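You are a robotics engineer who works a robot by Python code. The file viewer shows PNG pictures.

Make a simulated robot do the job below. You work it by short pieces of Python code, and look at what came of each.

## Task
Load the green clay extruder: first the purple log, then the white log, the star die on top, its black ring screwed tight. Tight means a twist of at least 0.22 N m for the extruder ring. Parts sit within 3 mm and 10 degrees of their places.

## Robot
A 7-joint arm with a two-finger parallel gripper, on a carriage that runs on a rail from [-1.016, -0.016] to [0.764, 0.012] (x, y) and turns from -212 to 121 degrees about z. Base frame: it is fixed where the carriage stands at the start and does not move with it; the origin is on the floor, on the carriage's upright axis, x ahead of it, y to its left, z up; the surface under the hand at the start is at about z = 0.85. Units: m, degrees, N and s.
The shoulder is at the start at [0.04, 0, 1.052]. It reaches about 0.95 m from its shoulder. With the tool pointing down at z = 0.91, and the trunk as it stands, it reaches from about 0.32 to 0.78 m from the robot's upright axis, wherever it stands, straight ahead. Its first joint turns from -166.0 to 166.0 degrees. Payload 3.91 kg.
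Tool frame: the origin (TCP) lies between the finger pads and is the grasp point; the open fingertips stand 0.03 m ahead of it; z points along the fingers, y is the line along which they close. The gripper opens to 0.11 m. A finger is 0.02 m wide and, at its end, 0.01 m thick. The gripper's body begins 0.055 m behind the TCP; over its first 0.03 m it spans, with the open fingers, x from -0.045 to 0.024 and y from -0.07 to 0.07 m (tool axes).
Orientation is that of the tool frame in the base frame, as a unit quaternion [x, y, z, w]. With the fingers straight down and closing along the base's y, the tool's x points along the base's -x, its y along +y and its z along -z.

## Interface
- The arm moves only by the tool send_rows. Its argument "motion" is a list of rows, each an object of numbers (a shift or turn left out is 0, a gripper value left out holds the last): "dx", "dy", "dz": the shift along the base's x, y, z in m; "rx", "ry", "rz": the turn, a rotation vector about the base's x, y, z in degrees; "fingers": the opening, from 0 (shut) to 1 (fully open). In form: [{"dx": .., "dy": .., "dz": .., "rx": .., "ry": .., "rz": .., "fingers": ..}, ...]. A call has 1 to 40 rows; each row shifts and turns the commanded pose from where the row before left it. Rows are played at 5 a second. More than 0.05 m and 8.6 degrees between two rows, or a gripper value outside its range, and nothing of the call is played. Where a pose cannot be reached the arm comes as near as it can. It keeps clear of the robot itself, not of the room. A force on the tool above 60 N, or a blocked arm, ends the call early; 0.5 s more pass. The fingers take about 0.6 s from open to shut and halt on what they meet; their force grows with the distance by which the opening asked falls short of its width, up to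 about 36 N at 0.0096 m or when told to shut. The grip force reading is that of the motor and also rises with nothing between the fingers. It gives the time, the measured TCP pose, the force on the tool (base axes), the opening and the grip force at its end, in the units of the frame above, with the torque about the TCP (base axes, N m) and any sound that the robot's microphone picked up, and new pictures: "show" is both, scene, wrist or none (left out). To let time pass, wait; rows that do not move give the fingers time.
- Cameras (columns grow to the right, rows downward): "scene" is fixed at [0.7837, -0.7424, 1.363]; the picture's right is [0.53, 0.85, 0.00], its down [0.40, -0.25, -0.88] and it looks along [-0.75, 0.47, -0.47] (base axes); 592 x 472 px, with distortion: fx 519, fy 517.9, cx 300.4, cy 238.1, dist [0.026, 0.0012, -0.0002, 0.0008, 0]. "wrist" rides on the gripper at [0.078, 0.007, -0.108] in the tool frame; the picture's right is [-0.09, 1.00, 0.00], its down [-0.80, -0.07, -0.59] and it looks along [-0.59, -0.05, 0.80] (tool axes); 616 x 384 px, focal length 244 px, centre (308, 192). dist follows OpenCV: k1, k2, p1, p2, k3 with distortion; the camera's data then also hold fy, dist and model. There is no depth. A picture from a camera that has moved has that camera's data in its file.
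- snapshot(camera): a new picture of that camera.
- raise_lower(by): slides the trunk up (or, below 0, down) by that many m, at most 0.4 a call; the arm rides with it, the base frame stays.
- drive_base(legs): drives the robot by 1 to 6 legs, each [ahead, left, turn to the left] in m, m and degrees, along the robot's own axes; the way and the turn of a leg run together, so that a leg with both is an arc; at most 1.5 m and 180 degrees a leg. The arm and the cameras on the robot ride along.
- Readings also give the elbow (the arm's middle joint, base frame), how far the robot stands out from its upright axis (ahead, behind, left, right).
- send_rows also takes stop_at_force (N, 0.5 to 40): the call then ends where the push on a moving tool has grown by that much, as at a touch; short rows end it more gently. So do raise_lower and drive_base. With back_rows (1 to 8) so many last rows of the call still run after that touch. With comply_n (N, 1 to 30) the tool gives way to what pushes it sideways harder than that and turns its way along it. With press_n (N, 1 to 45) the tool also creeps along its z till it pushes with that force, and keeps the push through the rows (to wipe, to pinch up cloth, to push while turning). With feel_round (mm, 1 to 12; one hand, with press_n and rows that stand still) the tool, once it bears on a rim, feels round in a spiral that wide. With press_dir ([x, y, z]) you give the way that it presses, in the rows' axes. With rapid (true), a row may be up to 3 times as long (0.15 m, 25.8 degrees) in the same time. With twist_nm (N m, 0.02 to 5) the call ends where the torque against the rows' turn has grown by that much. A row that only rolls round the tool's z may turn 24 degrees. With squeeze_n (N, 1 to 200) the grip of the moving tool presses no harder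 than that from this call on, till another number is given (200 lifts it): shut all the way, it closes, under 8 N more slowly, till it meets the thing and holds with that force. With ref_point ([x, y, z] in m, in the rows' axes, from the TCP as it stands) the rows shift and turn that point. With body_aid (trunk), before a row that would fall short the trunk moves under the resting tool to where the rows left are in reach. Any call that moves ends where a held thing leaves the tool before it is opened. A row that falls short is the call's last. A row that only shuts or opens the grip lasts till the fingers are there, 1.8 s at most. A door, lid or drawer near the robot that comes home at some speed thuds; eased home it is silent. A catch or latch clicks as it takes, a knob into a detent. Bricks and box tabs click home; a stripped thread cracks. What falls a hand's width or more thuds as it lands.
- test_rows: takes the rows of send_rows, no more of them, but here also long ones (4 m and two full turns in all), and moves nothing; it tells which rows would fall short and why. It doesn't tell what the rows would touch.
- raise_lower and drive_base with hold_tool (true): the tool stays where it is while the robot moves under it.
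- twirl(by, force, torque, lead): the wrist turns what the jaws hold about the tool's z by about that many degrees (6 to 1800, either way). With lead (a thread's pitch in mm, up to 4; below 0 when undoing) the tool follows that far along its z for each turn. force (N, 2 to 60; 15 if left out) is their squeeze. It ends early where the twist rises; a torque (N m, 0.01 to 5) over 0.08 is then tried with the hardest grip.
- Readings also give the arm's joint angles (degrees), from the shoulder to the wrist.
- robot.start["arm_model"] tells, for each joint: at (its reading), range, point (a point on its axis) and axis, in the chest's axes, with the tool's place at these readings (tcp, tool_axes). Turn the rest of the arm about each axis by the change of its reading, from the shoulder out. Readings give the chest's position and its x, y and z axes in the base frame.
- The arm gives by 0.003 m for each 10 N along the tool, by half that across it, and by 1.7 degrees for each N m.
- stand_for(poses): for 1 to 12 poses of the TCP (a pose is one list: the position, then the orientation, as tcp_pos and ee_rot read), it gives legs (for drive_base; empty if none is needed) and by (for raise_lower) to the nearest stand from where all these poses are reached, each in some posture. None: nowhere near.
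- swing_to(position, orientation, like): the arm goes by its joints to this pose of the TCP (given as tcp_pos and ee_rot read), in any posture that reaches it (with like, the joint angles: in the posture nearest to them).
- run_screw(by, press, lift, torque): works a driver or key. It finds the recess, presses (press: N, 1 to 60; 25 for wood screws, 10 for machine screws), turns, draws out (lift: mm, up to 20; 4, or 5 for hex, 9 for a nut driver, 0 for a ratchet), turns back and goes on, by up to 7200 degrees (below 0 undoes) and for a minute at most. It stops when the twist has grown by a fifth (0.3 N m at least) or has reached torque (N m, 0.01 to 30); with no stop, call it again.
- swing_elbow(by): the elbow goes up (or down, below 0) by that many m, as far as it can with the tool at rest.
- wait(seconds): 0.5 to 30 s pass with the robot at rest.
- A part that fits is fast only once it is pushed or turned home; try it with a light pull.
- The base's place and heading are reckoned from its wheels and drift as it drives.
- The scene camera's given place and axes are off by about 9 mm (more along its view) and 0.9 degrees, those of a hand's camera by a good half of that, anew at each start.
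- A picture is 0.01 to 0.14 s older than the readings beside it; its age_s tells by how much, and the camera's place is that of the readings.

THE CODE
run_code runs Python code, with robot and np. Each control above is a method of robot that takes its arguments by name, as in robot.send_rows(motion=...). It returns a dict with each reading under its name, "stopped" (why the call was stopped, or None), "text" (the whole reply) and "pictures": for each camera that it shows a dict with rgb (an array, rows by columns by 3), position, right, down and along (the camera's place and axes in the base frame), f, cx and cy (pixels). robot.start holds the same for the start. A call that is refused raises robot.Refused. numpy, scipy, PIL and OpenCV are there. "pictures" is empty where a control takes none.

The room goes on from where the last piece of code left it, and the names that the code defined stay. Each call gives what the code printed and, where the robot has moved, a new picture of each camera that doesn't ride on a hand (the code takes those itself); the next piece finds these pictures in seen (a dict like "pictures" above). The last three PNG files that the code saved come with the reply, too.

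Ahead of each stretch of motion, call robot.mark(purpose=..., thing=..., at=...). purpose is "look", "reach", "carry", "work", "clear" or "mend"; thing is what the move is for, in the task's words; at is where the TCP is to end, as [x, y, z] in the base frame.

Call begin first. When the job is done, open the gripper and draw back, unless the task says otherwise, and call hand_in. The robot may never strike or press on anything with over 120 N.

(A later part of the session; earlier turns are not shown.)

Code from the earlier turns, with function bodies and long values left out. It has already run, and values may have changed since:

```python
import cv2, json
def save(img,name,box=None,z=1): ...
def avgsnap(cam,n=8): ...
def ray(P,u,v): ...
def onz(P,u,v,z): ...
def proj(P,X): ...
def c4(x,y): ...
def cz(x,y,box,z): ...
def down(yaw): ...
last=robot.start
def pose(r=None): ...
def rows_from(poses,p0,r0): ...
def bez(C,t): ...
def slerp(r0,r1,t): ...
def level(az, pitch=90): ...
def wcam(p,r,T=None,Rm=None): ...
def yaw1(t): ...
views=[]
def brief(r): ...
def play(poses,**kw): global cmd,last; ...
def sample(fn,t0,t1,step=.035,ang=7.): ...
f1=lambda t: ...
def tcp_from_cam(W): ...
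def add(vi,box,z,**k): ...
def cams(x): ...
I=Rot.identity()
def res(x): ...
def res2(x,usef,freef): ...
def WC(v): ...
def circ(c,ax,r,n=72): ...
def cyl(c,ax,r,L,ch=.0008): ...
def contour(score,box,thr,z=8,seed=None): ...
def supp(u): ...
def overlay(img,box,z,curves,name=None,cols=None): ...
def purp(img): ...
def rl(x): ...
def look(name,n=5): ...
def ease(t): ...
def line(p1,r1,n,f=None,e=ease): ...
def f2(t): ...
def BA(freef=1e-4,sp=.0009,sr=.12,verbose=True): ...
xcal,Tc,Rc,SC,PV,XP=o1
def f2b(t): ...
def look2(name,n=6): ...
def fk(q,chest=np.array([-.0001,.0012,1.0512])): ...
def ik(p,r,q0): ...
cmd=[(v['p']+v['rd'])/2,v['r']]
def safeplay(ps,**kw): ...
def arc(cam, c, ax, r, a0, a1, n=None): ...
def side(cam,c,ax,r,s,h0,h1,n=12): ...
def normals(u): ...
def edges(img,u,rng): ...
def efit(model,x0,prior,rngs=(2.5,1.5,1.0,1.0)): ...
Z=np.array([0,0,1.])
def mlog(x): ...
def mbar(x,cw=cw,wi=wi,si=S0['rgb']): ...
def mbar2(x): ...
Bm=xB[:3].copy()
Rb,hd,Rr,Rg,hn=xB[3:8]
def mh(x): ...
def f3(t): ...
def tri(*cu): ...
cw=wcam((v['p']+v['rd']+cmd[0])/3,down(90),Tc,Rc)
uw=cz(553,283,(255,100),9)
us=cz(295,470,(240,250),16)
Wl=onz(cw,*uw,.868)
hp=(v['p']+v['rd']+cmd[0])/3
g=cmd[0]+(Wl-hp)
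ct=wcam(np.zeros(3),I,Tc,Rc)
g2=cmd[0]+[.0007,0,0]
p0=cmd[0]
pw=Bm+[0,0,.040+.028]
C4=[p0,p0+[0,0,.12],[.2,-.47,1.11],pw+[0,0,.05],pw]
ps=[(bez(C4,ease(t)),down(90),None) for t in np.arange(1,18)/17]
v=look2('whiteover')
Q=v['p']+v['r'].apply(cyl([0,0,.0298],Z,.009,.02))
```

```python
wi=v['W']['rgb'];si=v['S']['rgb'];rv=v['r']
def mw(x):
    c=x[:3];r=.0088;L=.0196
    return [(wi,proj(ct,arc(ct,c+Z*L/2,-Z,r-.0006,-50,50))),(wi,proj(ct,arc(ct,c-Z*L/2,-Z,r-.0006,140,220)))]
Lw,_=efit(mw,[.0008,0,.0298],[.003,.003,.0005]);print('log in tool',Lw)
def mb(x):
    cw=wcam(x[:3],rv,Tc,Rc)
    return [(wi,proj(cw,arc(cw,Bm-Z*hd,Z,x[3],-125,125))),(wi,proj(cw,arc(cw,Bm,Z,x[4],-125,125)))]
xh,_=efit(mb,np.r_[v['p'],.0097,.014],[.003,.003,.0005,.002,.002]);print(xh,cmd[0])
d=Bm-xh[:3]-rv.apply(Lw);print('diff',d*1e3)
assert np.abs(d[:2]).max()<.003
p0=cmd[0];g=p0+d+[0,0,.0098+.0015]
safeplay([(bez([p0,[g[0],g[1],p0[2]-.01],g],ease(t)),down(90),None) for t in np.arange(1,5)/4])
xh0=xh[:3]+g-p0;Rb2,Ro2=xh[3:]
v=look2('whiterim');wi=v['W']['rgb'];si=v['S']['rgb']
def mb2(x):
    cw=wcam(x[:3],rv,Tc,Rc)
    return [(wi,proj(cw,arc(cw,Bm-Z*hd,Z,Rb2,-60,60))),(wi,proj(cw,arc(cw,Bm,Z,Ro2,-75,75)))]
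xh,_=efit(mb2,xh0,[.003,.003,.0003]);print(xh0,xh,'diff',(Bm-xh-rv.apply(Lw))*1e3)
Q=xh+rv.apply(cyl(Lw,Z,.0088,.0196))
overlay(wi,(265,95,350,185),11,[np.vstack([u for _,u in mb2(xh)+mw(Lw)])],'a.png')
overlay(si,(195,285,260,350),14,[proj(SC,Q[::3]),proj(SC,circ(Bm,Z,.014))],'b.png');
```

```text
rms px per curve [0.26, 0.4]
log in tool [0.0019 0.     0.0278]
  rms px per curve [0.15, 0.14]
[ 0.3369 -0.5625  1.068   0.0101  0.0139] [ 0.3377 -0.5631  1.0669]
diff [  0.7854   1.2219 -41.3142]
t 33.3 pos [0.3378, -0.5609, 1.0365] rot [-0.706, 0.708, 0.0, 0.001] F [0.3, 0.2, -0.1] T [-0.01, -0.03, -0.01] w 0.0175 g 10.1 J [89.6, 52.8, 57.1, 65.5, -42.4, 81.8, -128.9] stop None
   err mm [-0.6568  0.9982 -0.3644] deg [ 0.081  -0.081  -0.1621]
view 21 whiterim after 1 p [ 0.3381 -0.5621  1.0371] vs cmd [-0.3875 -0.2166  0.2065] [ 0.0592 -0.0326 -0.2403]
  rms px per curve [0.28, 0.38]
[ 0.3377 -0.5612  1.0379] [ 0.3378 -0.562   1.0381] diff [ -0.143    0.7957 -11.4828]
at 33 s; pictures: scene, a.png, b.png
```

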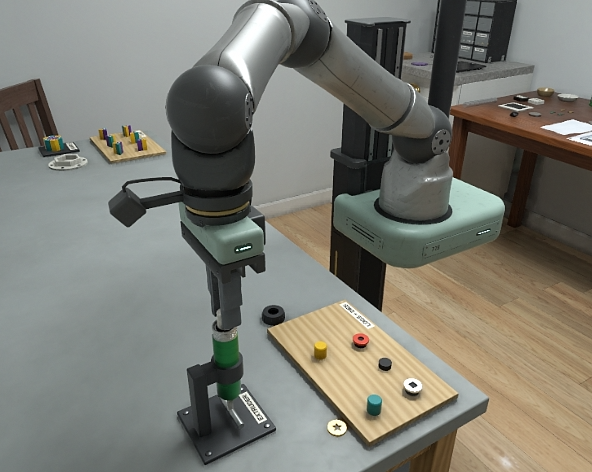

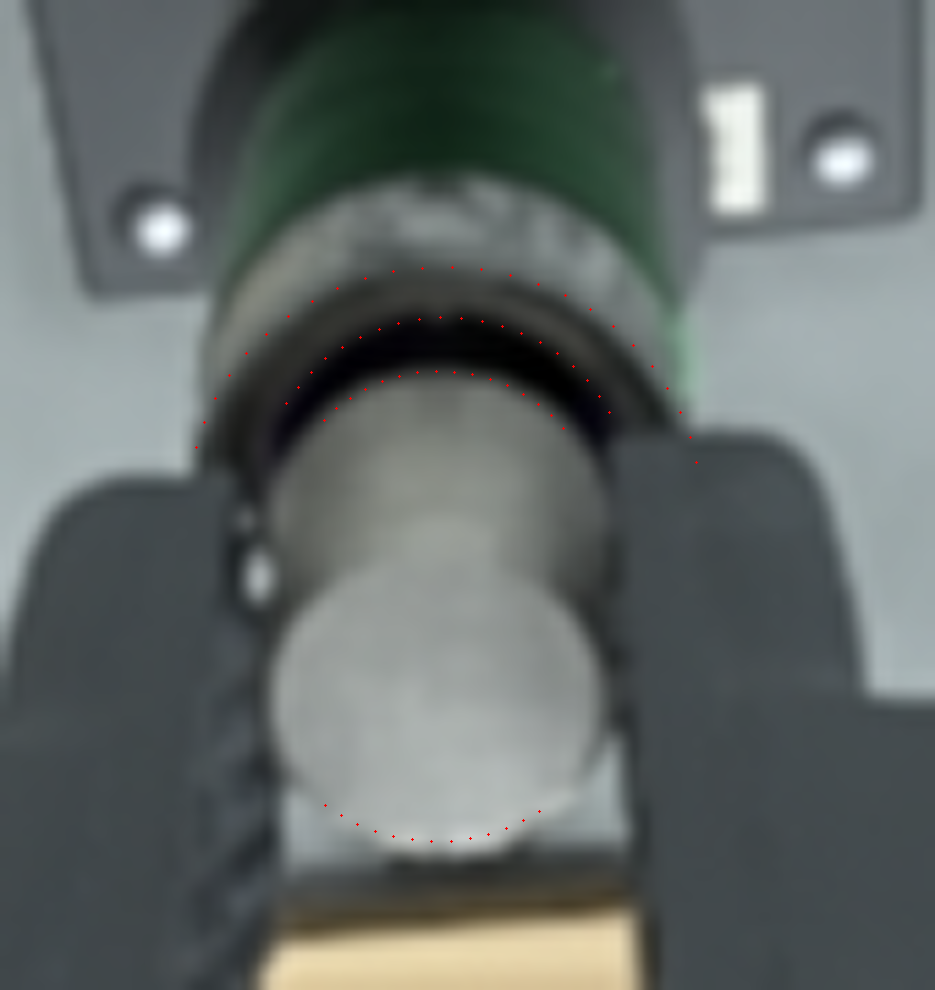

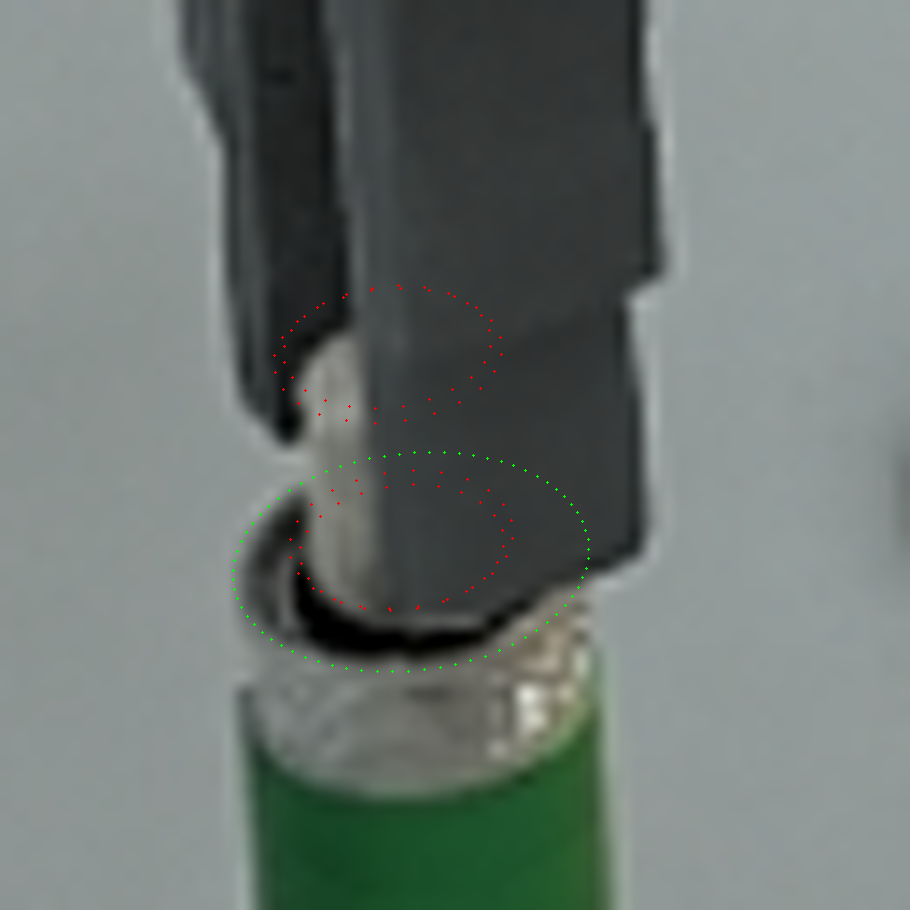

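```python
p0=cmd[0].copy()
safeplay([(p0+[0,0,-.0035],cmd[1],None),(p0+[0,0,-.0063],cmd[1],None),(p0+[0,0,-.0082],cmd[1],None)],stop_at_force=3)
print(last['text'])
v=look2('whitein');save(v['W']['rgb'],'c.png',(255,95,365,195),7)
if not last['stopped'] and np.linalg.norm(last['wrist_force'])<2:
    robot.mark(purpose='clear',thing='white log',at=cmd[0].tolist())
    play([(cmd[0],cmd[1],.36)])
    v=look2('whiterel')
save(v['W']['rgb'],'a.png',(255,95,365,195),9)
save(v['S']['rgb'],'b.png',(195,285,260,350),12)
```

```text
t 34.3 pos [0.3382, -0.5636, 1.0346] rot [-0.706, 0.708, 0.0, 0.0] F [-0.7, -2.4, 0.0] T [-0.06, 0.05, 0.01] w 0.0175 g 9.9 J [89.4, 52.9, 56.8, 65.5, -42.5, 81.5, -128.8] stop stopped in row 3: the force on the tool changed by as much as was asked; the commanded pose now lies on the row's line, as far along as the tool got
   err mm [-0.2568 -1.7018  5.9356] deg [ 0.      0.     -0.1621]
t: 34.3
tcp_pos: [0.3382, -0.5636, 1.0346]
ee_rot: [-0.706, 0.708, 0.0, 0.0]
wrist_force: [-0.7, -2.4, 0.0]
ft_torque: [-0.06, 0.05, 0.01]
gripper_width: 0.0175
grasp_force: 9.9
joint angles: [89.4, 52.9, 56.8, 65.5, -42.5, 81.5, -128.8]
elbow: [0.076, -0.3149, 1.2656]
joints allow a turn about the tool's z of: [330.0, -50.0]
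trunk travel left (down, up): [-0.498, 0.092]
robot x, y, heading: [-0.0, -0.0018, -0.2]
stands out: [0.976, 1.227, 0.222, 0.666]
chest position: [-0.0004, -0.0, 1.0524]
chest axes: [[1.0, -0.0001, 0.0001], [0.0001, 1.0, 0.0002], [-0.0001, -0.0002, 1.0]]
stopped in row 3: the force on the tool changed by as much as was asked; the commanded pose now lies on the row's line, as far along as the tool got
view 22 whitein after 1 p [ 0.3391 -0.562   1.0343] vs cmd [ 0.916   1.6315 -0.3053] [ 0.0831  0.043  -0.071 ]
at 34 s; pictures: scene, c.png, a.png, b.png
```

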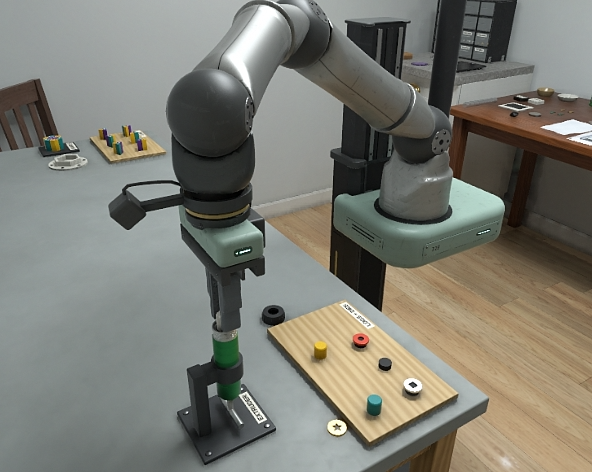

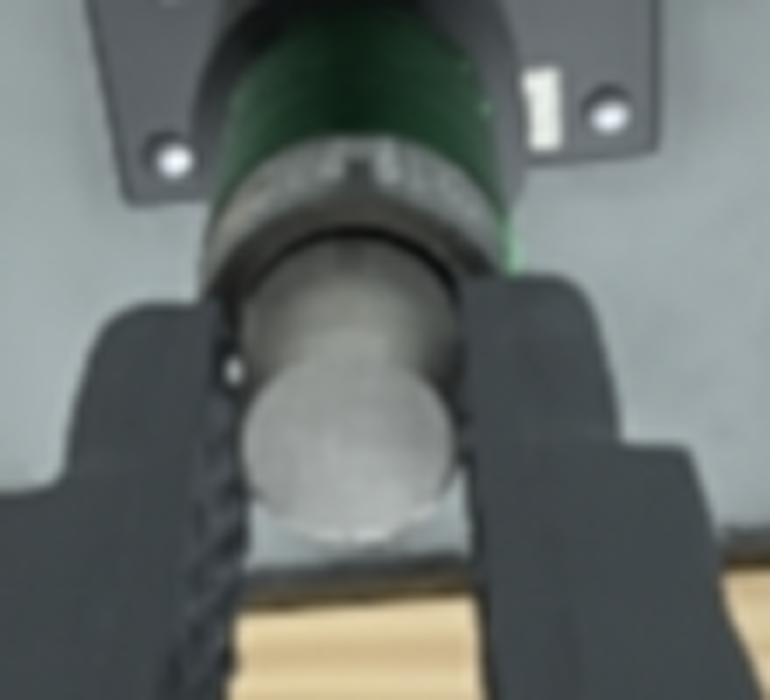

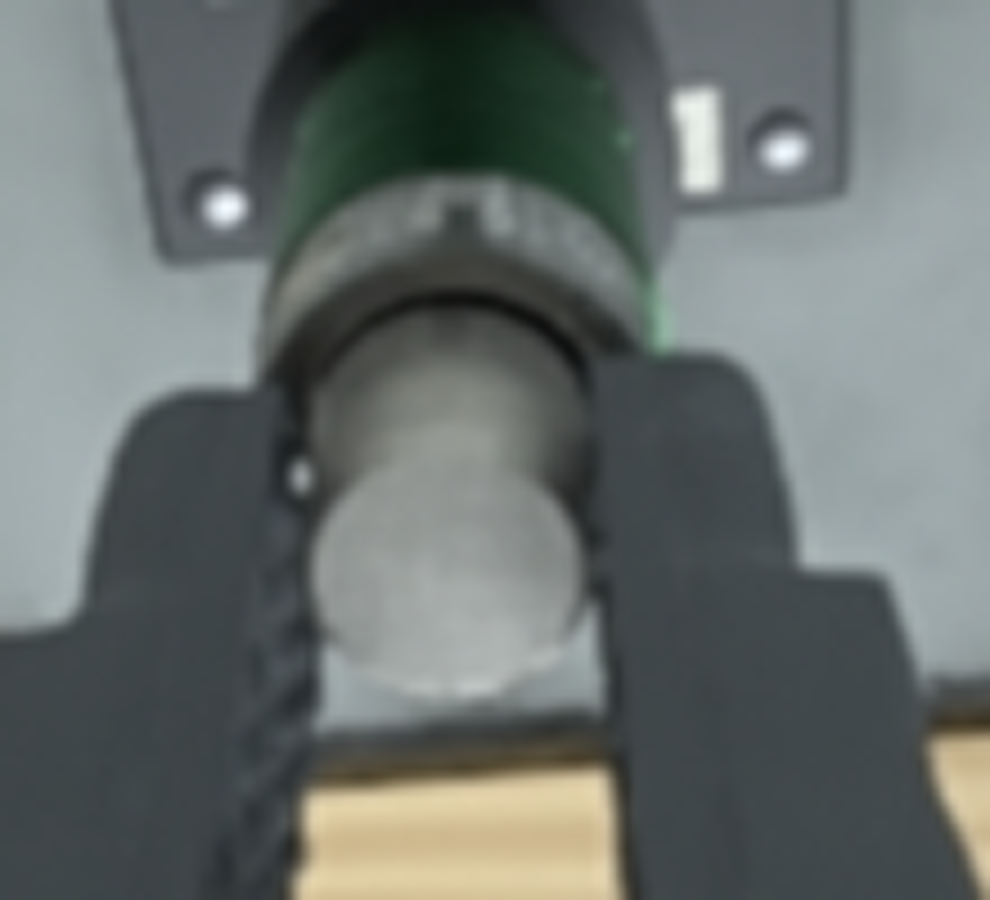

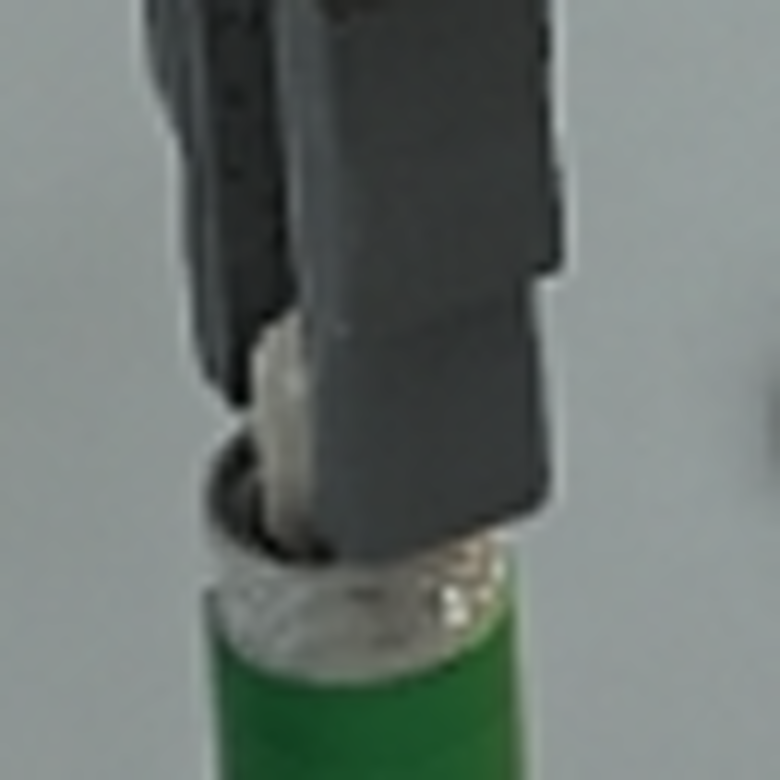

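```python
cmd=[np.array([p0[0],p0[1],1.0345]),down(90)]
q0=cmd[0].copy();s=np.array([-.0002,-.0008,0])
safeplay([(q0+s+[0,0,-.0005],cmd[1],None),(q0+s+[0,0,-.0025],cmd[1],None),(q0+s+[0,0,-.0043],cmd[1],None),(q0+s+[0,0,-.0056],cmd[1],None)],stop_at_force=4)
print(last['text'])
v=look2('whitein2');save(v['W']['rgb'],'c.png',(255,95,365,195),7)
if not last['stopped'] and np.linalg.norm(last['wrist_force'])<2.5:
    robot.mark(purpose='clear',thing='white log',at=cmd[0].tolist())
    play([(cmd[0],cmd[1],.36)])
    v=look2('whiterel')
save(v['W']['rgb'],'a.png',(255,95,365,195),9)
save(v['S']['rgb'],'b.png',(195,285,260,350),12)
```

```text
t 36.0 pos [0.3395, -0.5626, 1.0298] rot [-0.706, 0.708, 0.0, 0.0] F [-0.6, -0.2, 0.1] T [0.0, 0.03, 0.01] w 0.0175 g 10.2 J [89.4, 53.2, 56.5, 65.6, -42.5, 81.0, -128.9] stop stopped in row 4: the force on the tool changed by as much as was asked; the commanded pose now lies on the row's line, as far along as the tool got
   err mm [1.2432 0.0982 0.9   ] deg [ 0.      0.     -0.1621]
t: 36.0
tcp_pos: [0.3395, -0.5626, 1.0298]
ee_rot: [-0.706, 0.708, 0.0, 0.0]
wrist_force: [-0.6, -0.2, 0.1]
ft_torque: [0.0, 0.03, 0.01]
gripper_width: 0.0175
grasp_force: 10.2
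joint angles: [89.4, 53.2, 56.5, 65.6, -42.5, 81.0, -128.9]
elbow: [0.0749, -0.3127, 1.2624]
joints allow a turn about the tool's z of: [330.0, -50.0]
trunk travel left (down, up): [-0.498, 0.092]
robot x, y, heading: [-0.0, -0.0018, -0.2]
stands out: [0.976, 1.228, 0.223, 0.666]
chest position: [-0.0003, 0.0002, 1.0524]
chest axes: [[1.0, 0.0001, 0.0], [-0.0001, 1.0, 0.0], [0.0, 0.0, 1.0]]
stopped in row 4: the force on the tool changed by as much as was asked; the commanded pose now lies on the row's line, as far along as the tool got
view 23 whitein2 after 1 p [ 0.3381 -0.5641  1.0296] vs cmd [-1.3631 -1.5075 -0.1802] [-0.045   0.0596 -0.0359]
at 36 s; pictures: scene, c.png, a.png, b.png
```

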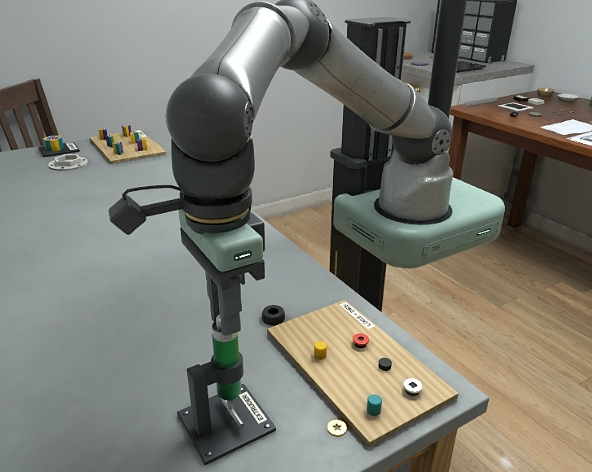

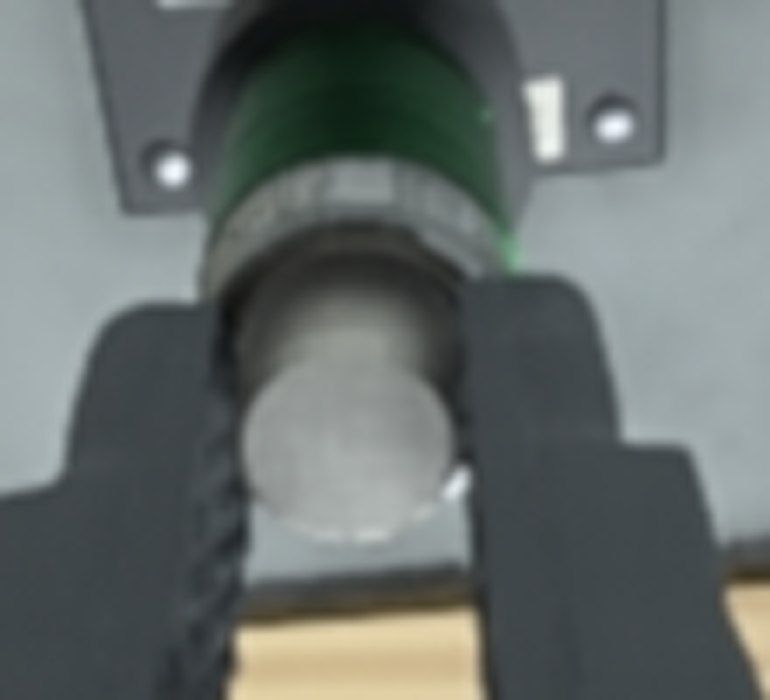

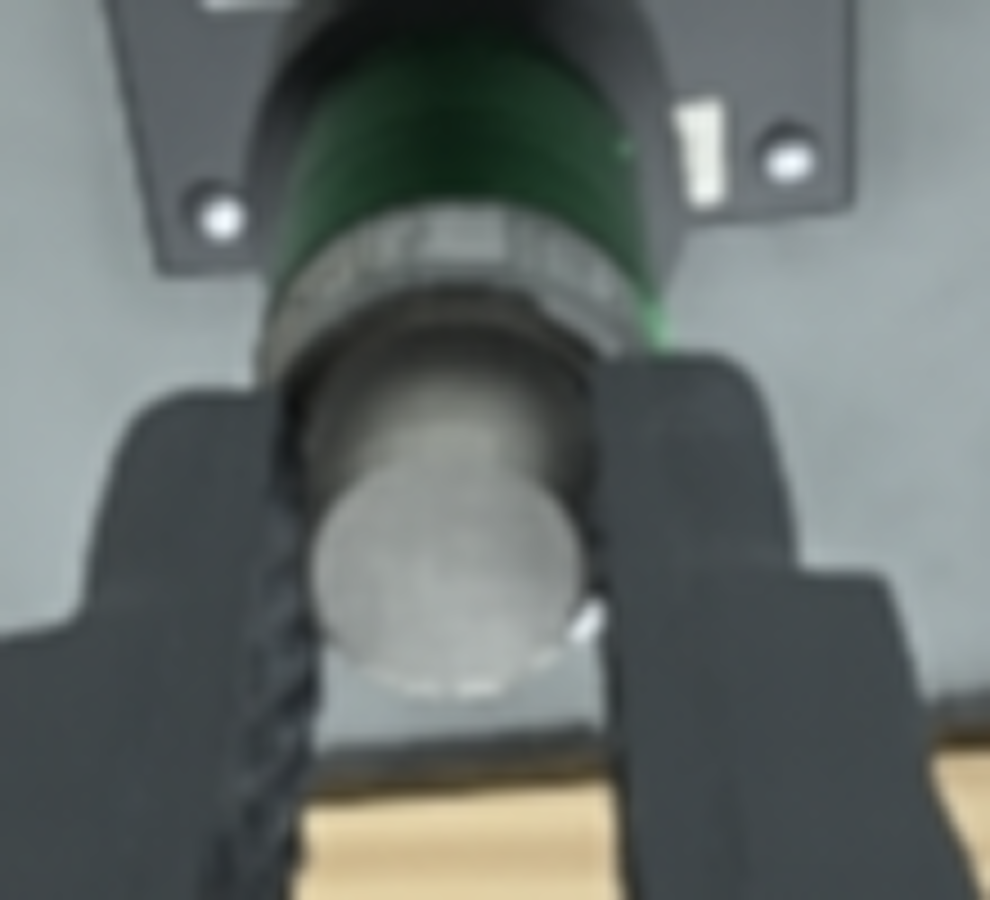

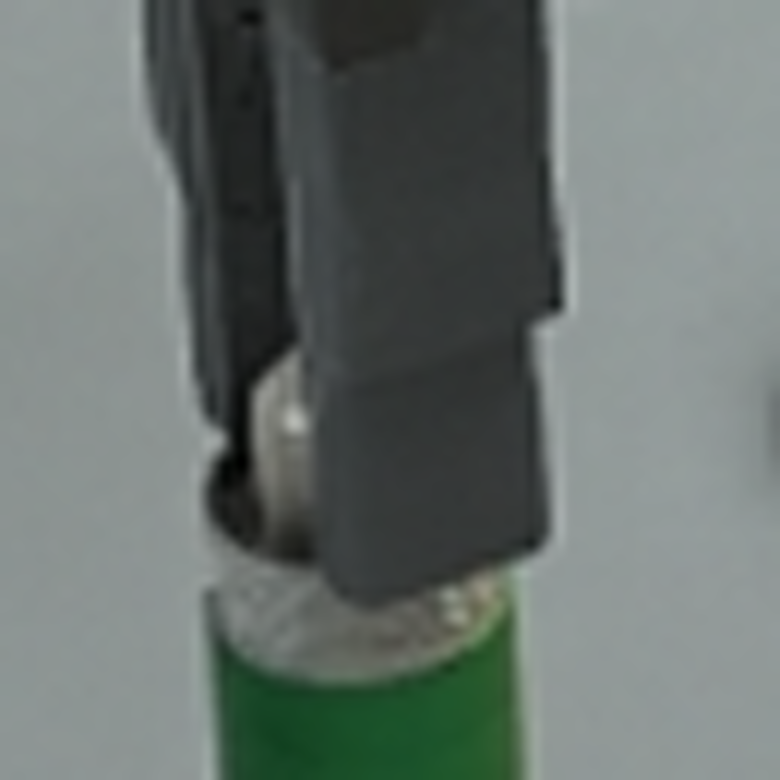

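```python
cmd=[np.array([q0[0]+s[0],q0[1]+s[1],1.0297]),down(90)]
cmdW=cmd[0].copy()
robot.mark(purpose='clear',thing='white log',at=cmd[0].tolist())
play([(cmd[0],cmd[1],.38)])
print(last['text'])
v=look2('whiterel',10)
save(v['W']['rgb'],'a.png',(255,95,365,195),10)
save(v['S']['rgb'],'b.png',(195,285,260,350),12)
```

```text
t 36.5 pos [0.3396, -0.5625, 1.0298] rot [-0.706, 0.708, 0.0, 0.0] F [-0.8, 0.4, -0.2] T [0.01, -0.03, -0.01] w 0.0414 g 0.0 J [89.3, 53.2, 56.5, 65.7, -42.5, 81.0, -128.9] stop None
   err mm [1.3432 0.1982 0.1   ] deg [ 0.      0.     -0.1621]
t: 36.5
tcp_pos: [0.3396, -0.5625, 1.0298]
ee_rot: [-0.706, 0.708, 0.0, 0.0]
wrist_force: [-0.8, 0.4, -0.2]
mean force: [-0.27, -0.18, -0.17]
ft_torque: [0.01, -0.03, -0.01]
gripper_width: 0.0414
grasp_force: 0.0
joint angles: [89.3, 53.2, 56.5, 65.7, -42.5, 81.0, -128.9]
elbow: [0.075, -0.3138, 1.2638]
joints allow a turn about the tool's z of: [330.0, -50.0]
trunk travel left (down, up): [-0.498, 0.092]
robot x, y, heading: [-0.0, -0.0018, -0.2]
stands out: [0.976, 1.227, 0.223, 0.666]
chest position: [-0.0003, 0.0002, 1.0524]
chest axes: [[1.0, 0.0, 0.0], [0.0, 1.0, 0.0], [0.0, 0.0, 1.0]]
view 24 whiterel after 1 p [ 0.3382 -0.564   1.0295] vs cmd [-0.0458 -1.2958 -0.1722] [-0.0385  0.0666 -0.1887]
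at 37 s; pictures: scene, a.png, b.png
```

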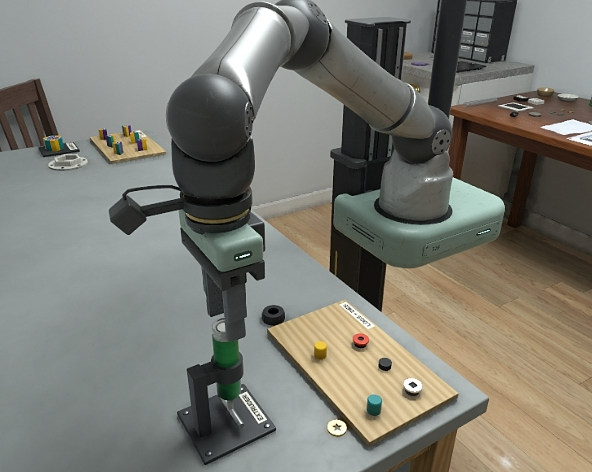

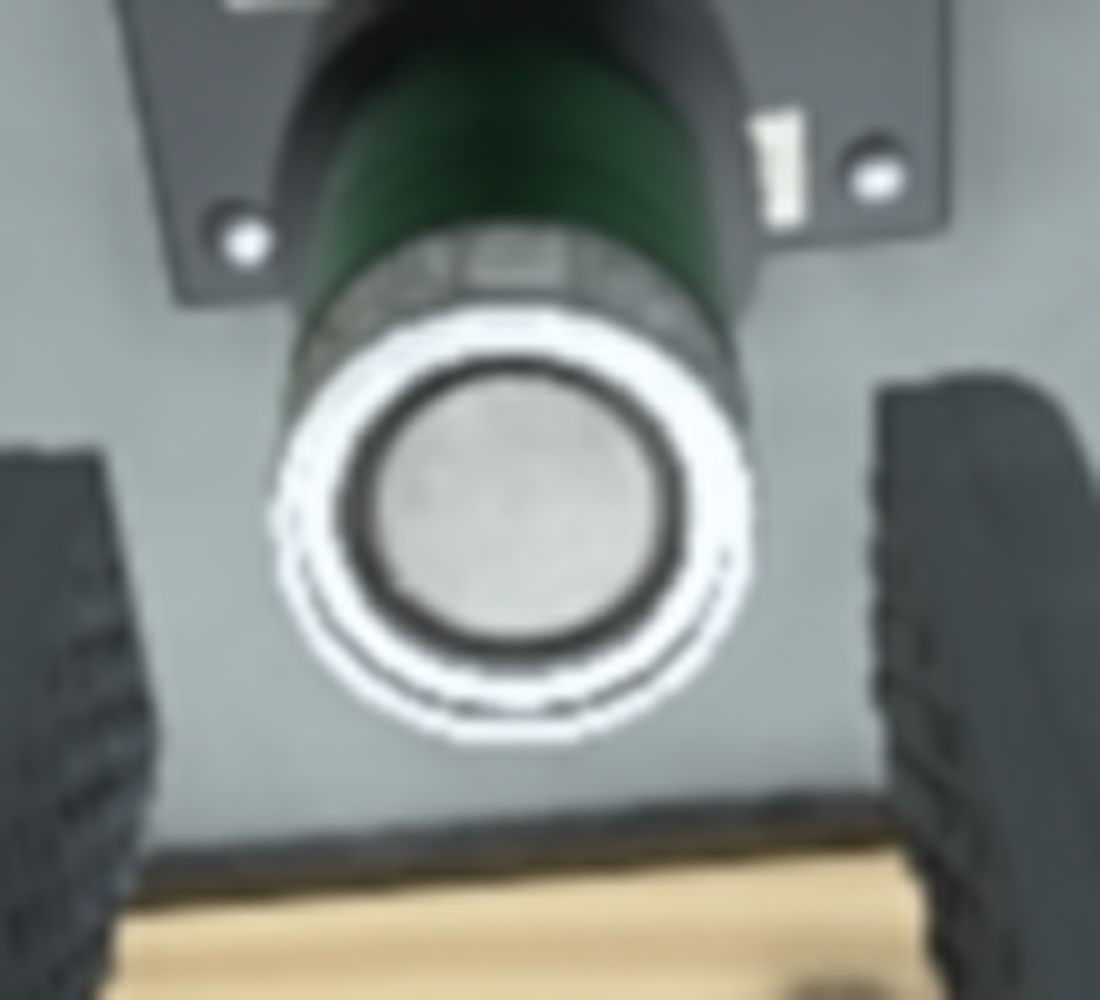

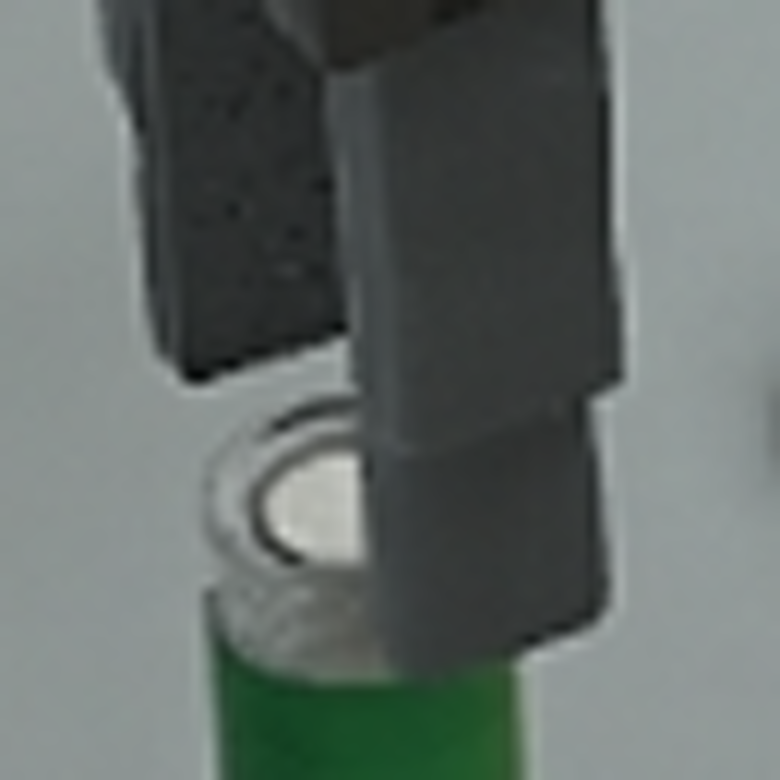

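```python
wi=v['W']['rgb'];vref=v
def mrim(x):
    c=np.array([x[0],x[1],.029])
    return [(wi,proj(ct,arc(ct,c,-Z,x[2],-180,174))),(wi,proj(ct,arc(ct,c+Z*x[4],-Z,x[3],-180,174))),(wi,proj(ct,arc(ct,c+Z*x[5],-Z,x[2],-60,60)))]
xr,_=efit(mrim,[.0003,.0003,.014,.0102,.002,.012],[.003]*6);print('rim in tool',xr*1e3)
St=XP['star'].copy()
p0=cmd[0]
pw=np.array([St[0],St[1]-.001,.900])
C5=[p0,p0+[0,0,.045],[pw[0],pw[1],1.07],pw+[0,0,.06],pw]
ps=[(bez(C5,ease(t)),down(90+.7*t),.36) for t in np.arange(1,13)/12]
robot.mark(purpose='reach',thing='star die',at=[St[0],St[1],.879])
safeplay(ps+[ps[-1]])
v=look2('predie',10)
def hpose(v): return (v['p']+v['rd']+v['cmd'][0])/3
cw=wcam(hpose(v),cmd[1],Tc,Rc)
overlay(v['W']['rgb'],(255,85,365,185),10,[proj(cw,circ(St,Z,.012))],'a.png')
overlay(v['S']['rgb'],(310,385,375,445),14,[proj(SC,circ(St,Z,.012))],'b.png');
```

```text
rms px per curve [0.16, 0.18, 0.18]
rim in tool [ 1.7768  0.8134 13.5214 10.0515  2.0141 12.6105]
t 39.4 pos [0.4166, -0.458, 0.8987] rot [0.709, -0.705, 0.0, 0.0] F [-0.2, 0.8, 0.2] T [-0.01, 0.01, 0.0] w 0.0379 g 0.0 J [81.8, 55.3, 51.3, 85.5, -46.6, 62.1, -110.4] stop None
   err mm [ 0.123  0.068 -1.3  ] deg [-0.     -0.     -0.3758]
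view 25 predie after 1 p [ 0.4158 -0.4579  0.8982] vs cmd [-0.6568  0.1704 -1.7761] [ 0.0328  0.0802 -0.3223]
at 39 s; pictures: scene, a.png, b.png
```

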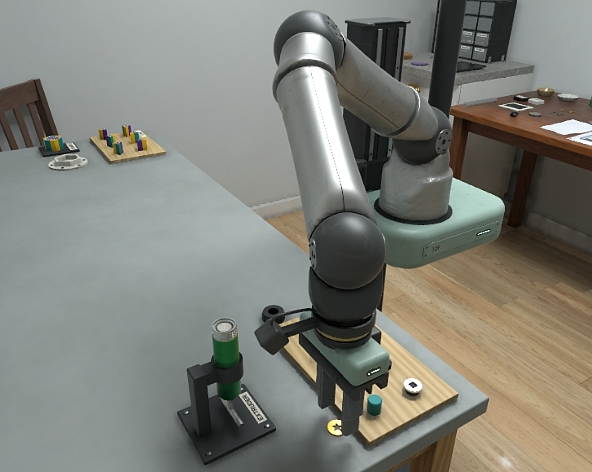

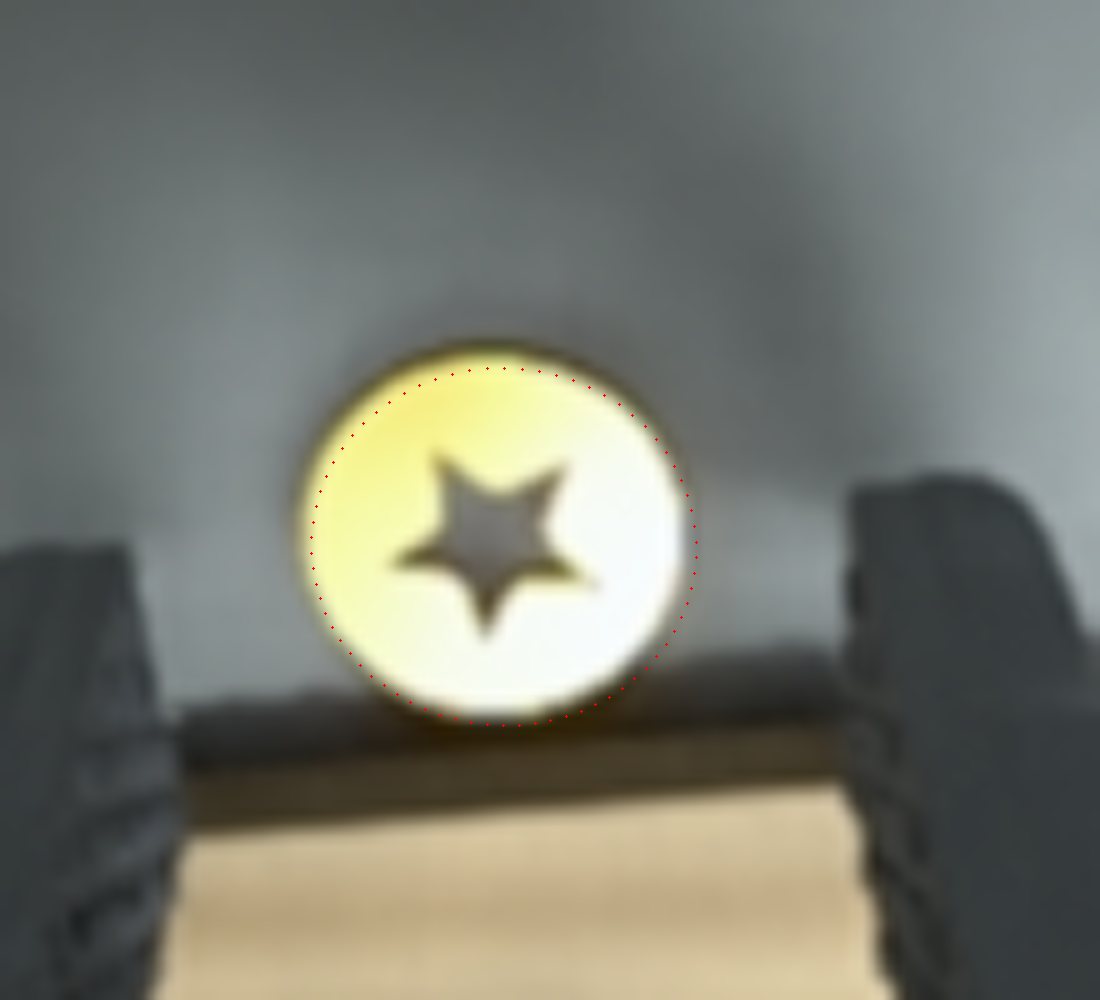

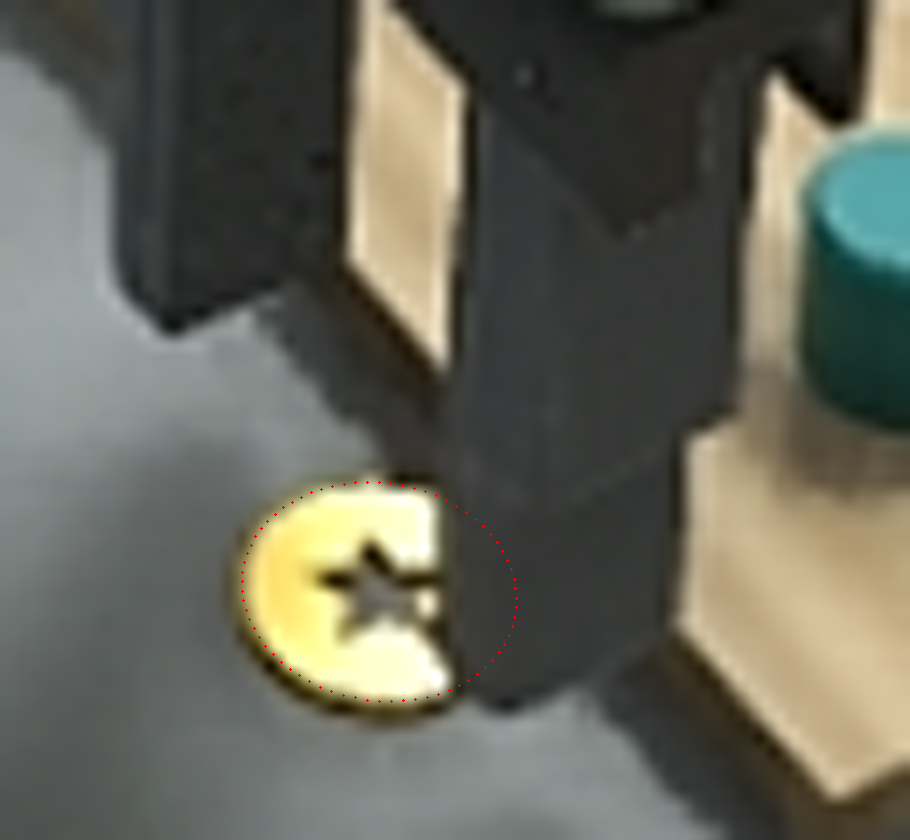

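```python
p0=cmd[0].copy();g=p0+[.0008,.0002,0]
zs=[.895,.8905,.8865,.884,.8825,.8815,.8805,.8795,.8785,.8775,.8765,.8755]
safeplay([(np.array([g[0],g[1],z]),cmd[1],.31) for z in zs],stop_at_force=2.5)
print(last['text'])
stopped=last['stopped']
v=look2('atdie',10)
print(fk(last['joint angles'],np.array(last['chest position']))[0])
overlay(v['W']['rgb'],(255,100,365,200),10,[proj(ct,circ([0,0,.027],Z,.012))],'a.png')
save(v['S']['rgb'],'b.png',(310,395,375,455),12)
```

```text
t 42.2 pos [0.4185, -0.4574, 0.8798] rot [0.709, -0.705, 0.0, 0.0] F [-1.1, -0.4, 0.3] T [0.03, -0.03, 0.05] w 0.0353 g 0.1 J [81.6, 57.4, 51.1, 85.6, -48.7, 60.9, -109.2] stop stopped in row 11: the force on the tool changed by as much as was asked; the commanded pose now lies on the row's line, as far along as the tool got
   err mm [1.223 0.468 4.3  ] deg [-0.     -0.     -0.3758]
t: 42.2
tcp_pos: [0.4185, -0.4574, 0.8798]
ee_rot: [0.709, -0.705, 0.0, 0.0]
wrist_force: [-1.1, -0.4, 0.3]
ft_torque: [0.03, -0.03, 0.05]
gripper_width: 0.0353
grasp_force: 0.1
joint angles: [81.6, 57.4, 51.1, 85.6, -48.7, 60.9, -109.2]
elbow: [0.1171, -0.3254, 1.2378]
joints allow a turn about the tool's z of: [350.0, -70.0]
trunk travel left (down, up): [-0.498, 0.092]
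robot x, y, heading: [-0.0, -0.0018, -0.2]
stands out: [0.976, 1.227, 0.223, 0.561]
chest position: [-0.0003, 0.0002, 1.0527]
chest axes: [[1.0, 0.0, 0.0], [0.0, 1.0, 0.0], [0.0, 0.0, 1.0]]
stopped in row 11: the force on the tool changed by as much as was asked; the commanded pose now lies on the row's line, as far along as the tool got
view 26 atdie after 1 p [ 0.4181 -0.4582  0.8793] vs cmd [-0.4097 -0.7701 -0.5135] [-0.0024 -0.0245  0.0005]
[ 0.4171 -0.4583  0.8793]
at 42 s; pictures: scene, a.png, b.png
```

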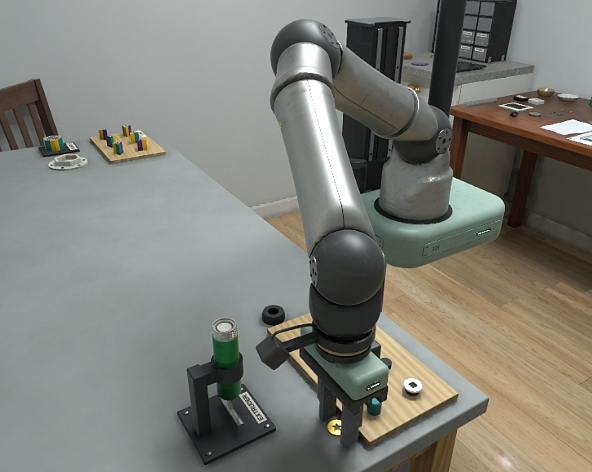

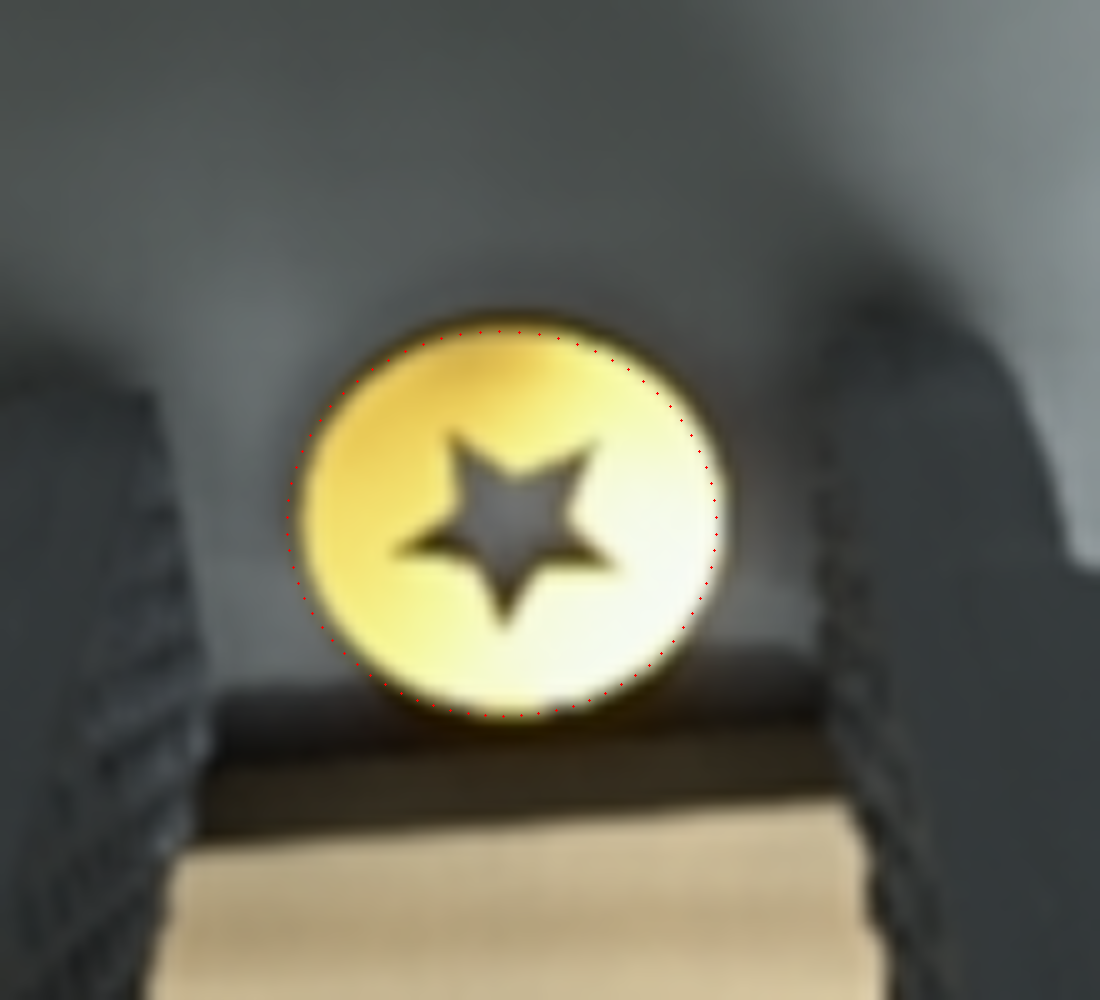

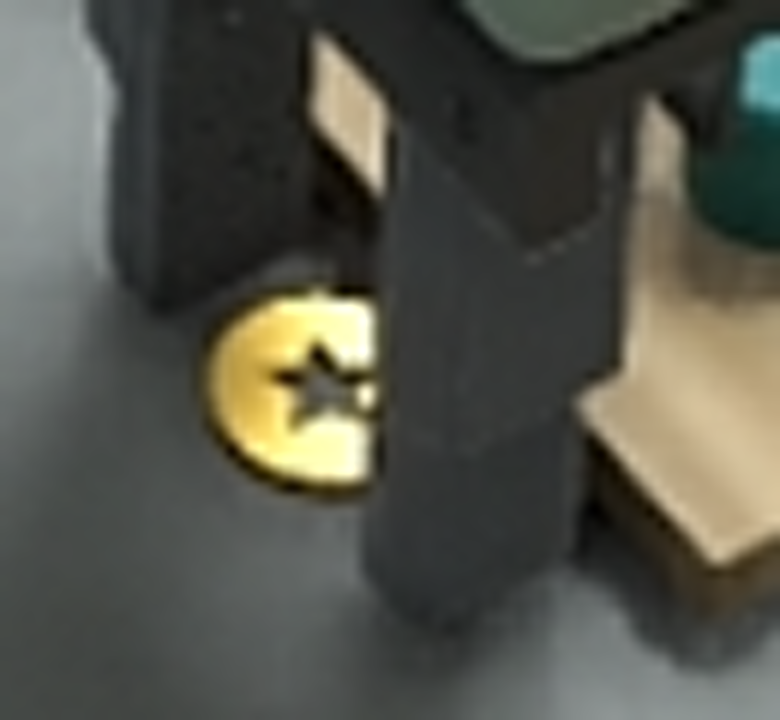

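```python
cmd=[np.array([g[0],g[1],.8794]),down(90.7)]
wi=v['W']['rgb']
def mdie(x):
    c=np.array([x[0],x[1],.027])
    return [(wi,proj(ct,arc(ct,c,-Z,x[2],-180,174)))]
xd0,_=efit(mdie,[.0003,.0005,.012],[.003]*3);print('die on table, tool',xd0*1e3)
g2=cmd[0]+[0,0,.0002]
play([(g2,cmd[1],0.0)],squeeze_n=10)
print(last['text'])
v=look2('gripdie',10)
overlay(v['W']['rgb'],(255,100,365,200),10,[proj(ct,circ([xd0[0],0,.027],Z,xd0[2]))],'a.png')
save(v['S']['rgb'],'b.png',(310,395,375,455),12)
```

```text
rms px per curve [0.17]
die on table, tool [ 0.1898  0.6901 11.8547]
t 43.3 pos [0.4179, -0.4583, 0.8786] rot [0.709, -0.705, 0.0, 0.0] F [-1.0, -0.1, 2.6] T [0.02, 0.03, 0.01] w 0.0228 g 8.4 J [81.6, 57.4, 51.1, 85.5, -48.6, 60.9, -109.4] stop None
   err mm [ 0.623 -0.432 -1.   ] deg [-0.     -0.     -0.3758]
t: 43.3
tcp_pos: [0.4179, -0.4583, 0.8786]
ee_rot: [0.709, -0.705, 0.0, 0.0]
wrist_force: [-1.0, -0.1, 2.6]
ft_torque: [0.02, 0.03, 0.01]
gripper_width: 0.0228
grasp_force: 8.4
joint angles: [81.6, 57.4, 51.1, 85.5, -48.6, 60.9, -109.4]
elbow: [0.1171, -0.3254, 1.2378]
joints allow a turn about the tool's z of: [350.0, -70.0]
trunk travel left (down, up): [-0.498, 0.092]
robot x, y, heading: [-0.0, -0.0018, -0.2]
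stands out: [0.976, 1.227, 0.223, 0.562]
chest position: [-0.0004, 0.0003, 1.0528]
chest axes: [[1.0, 0.0, 0.0001], [0.0, 1.0, -0.0001], [-0.0001, 0.0001, 1.0]]
view 27 gripdie after 1 p [ 0.4162 -0.4591  0.8801] vs cmd [-1.0619 -1.1889  0.4686] [ 0.06   -0.0017 -0.4254]
at 43 s; pictures: scene, a.png, b.png
```

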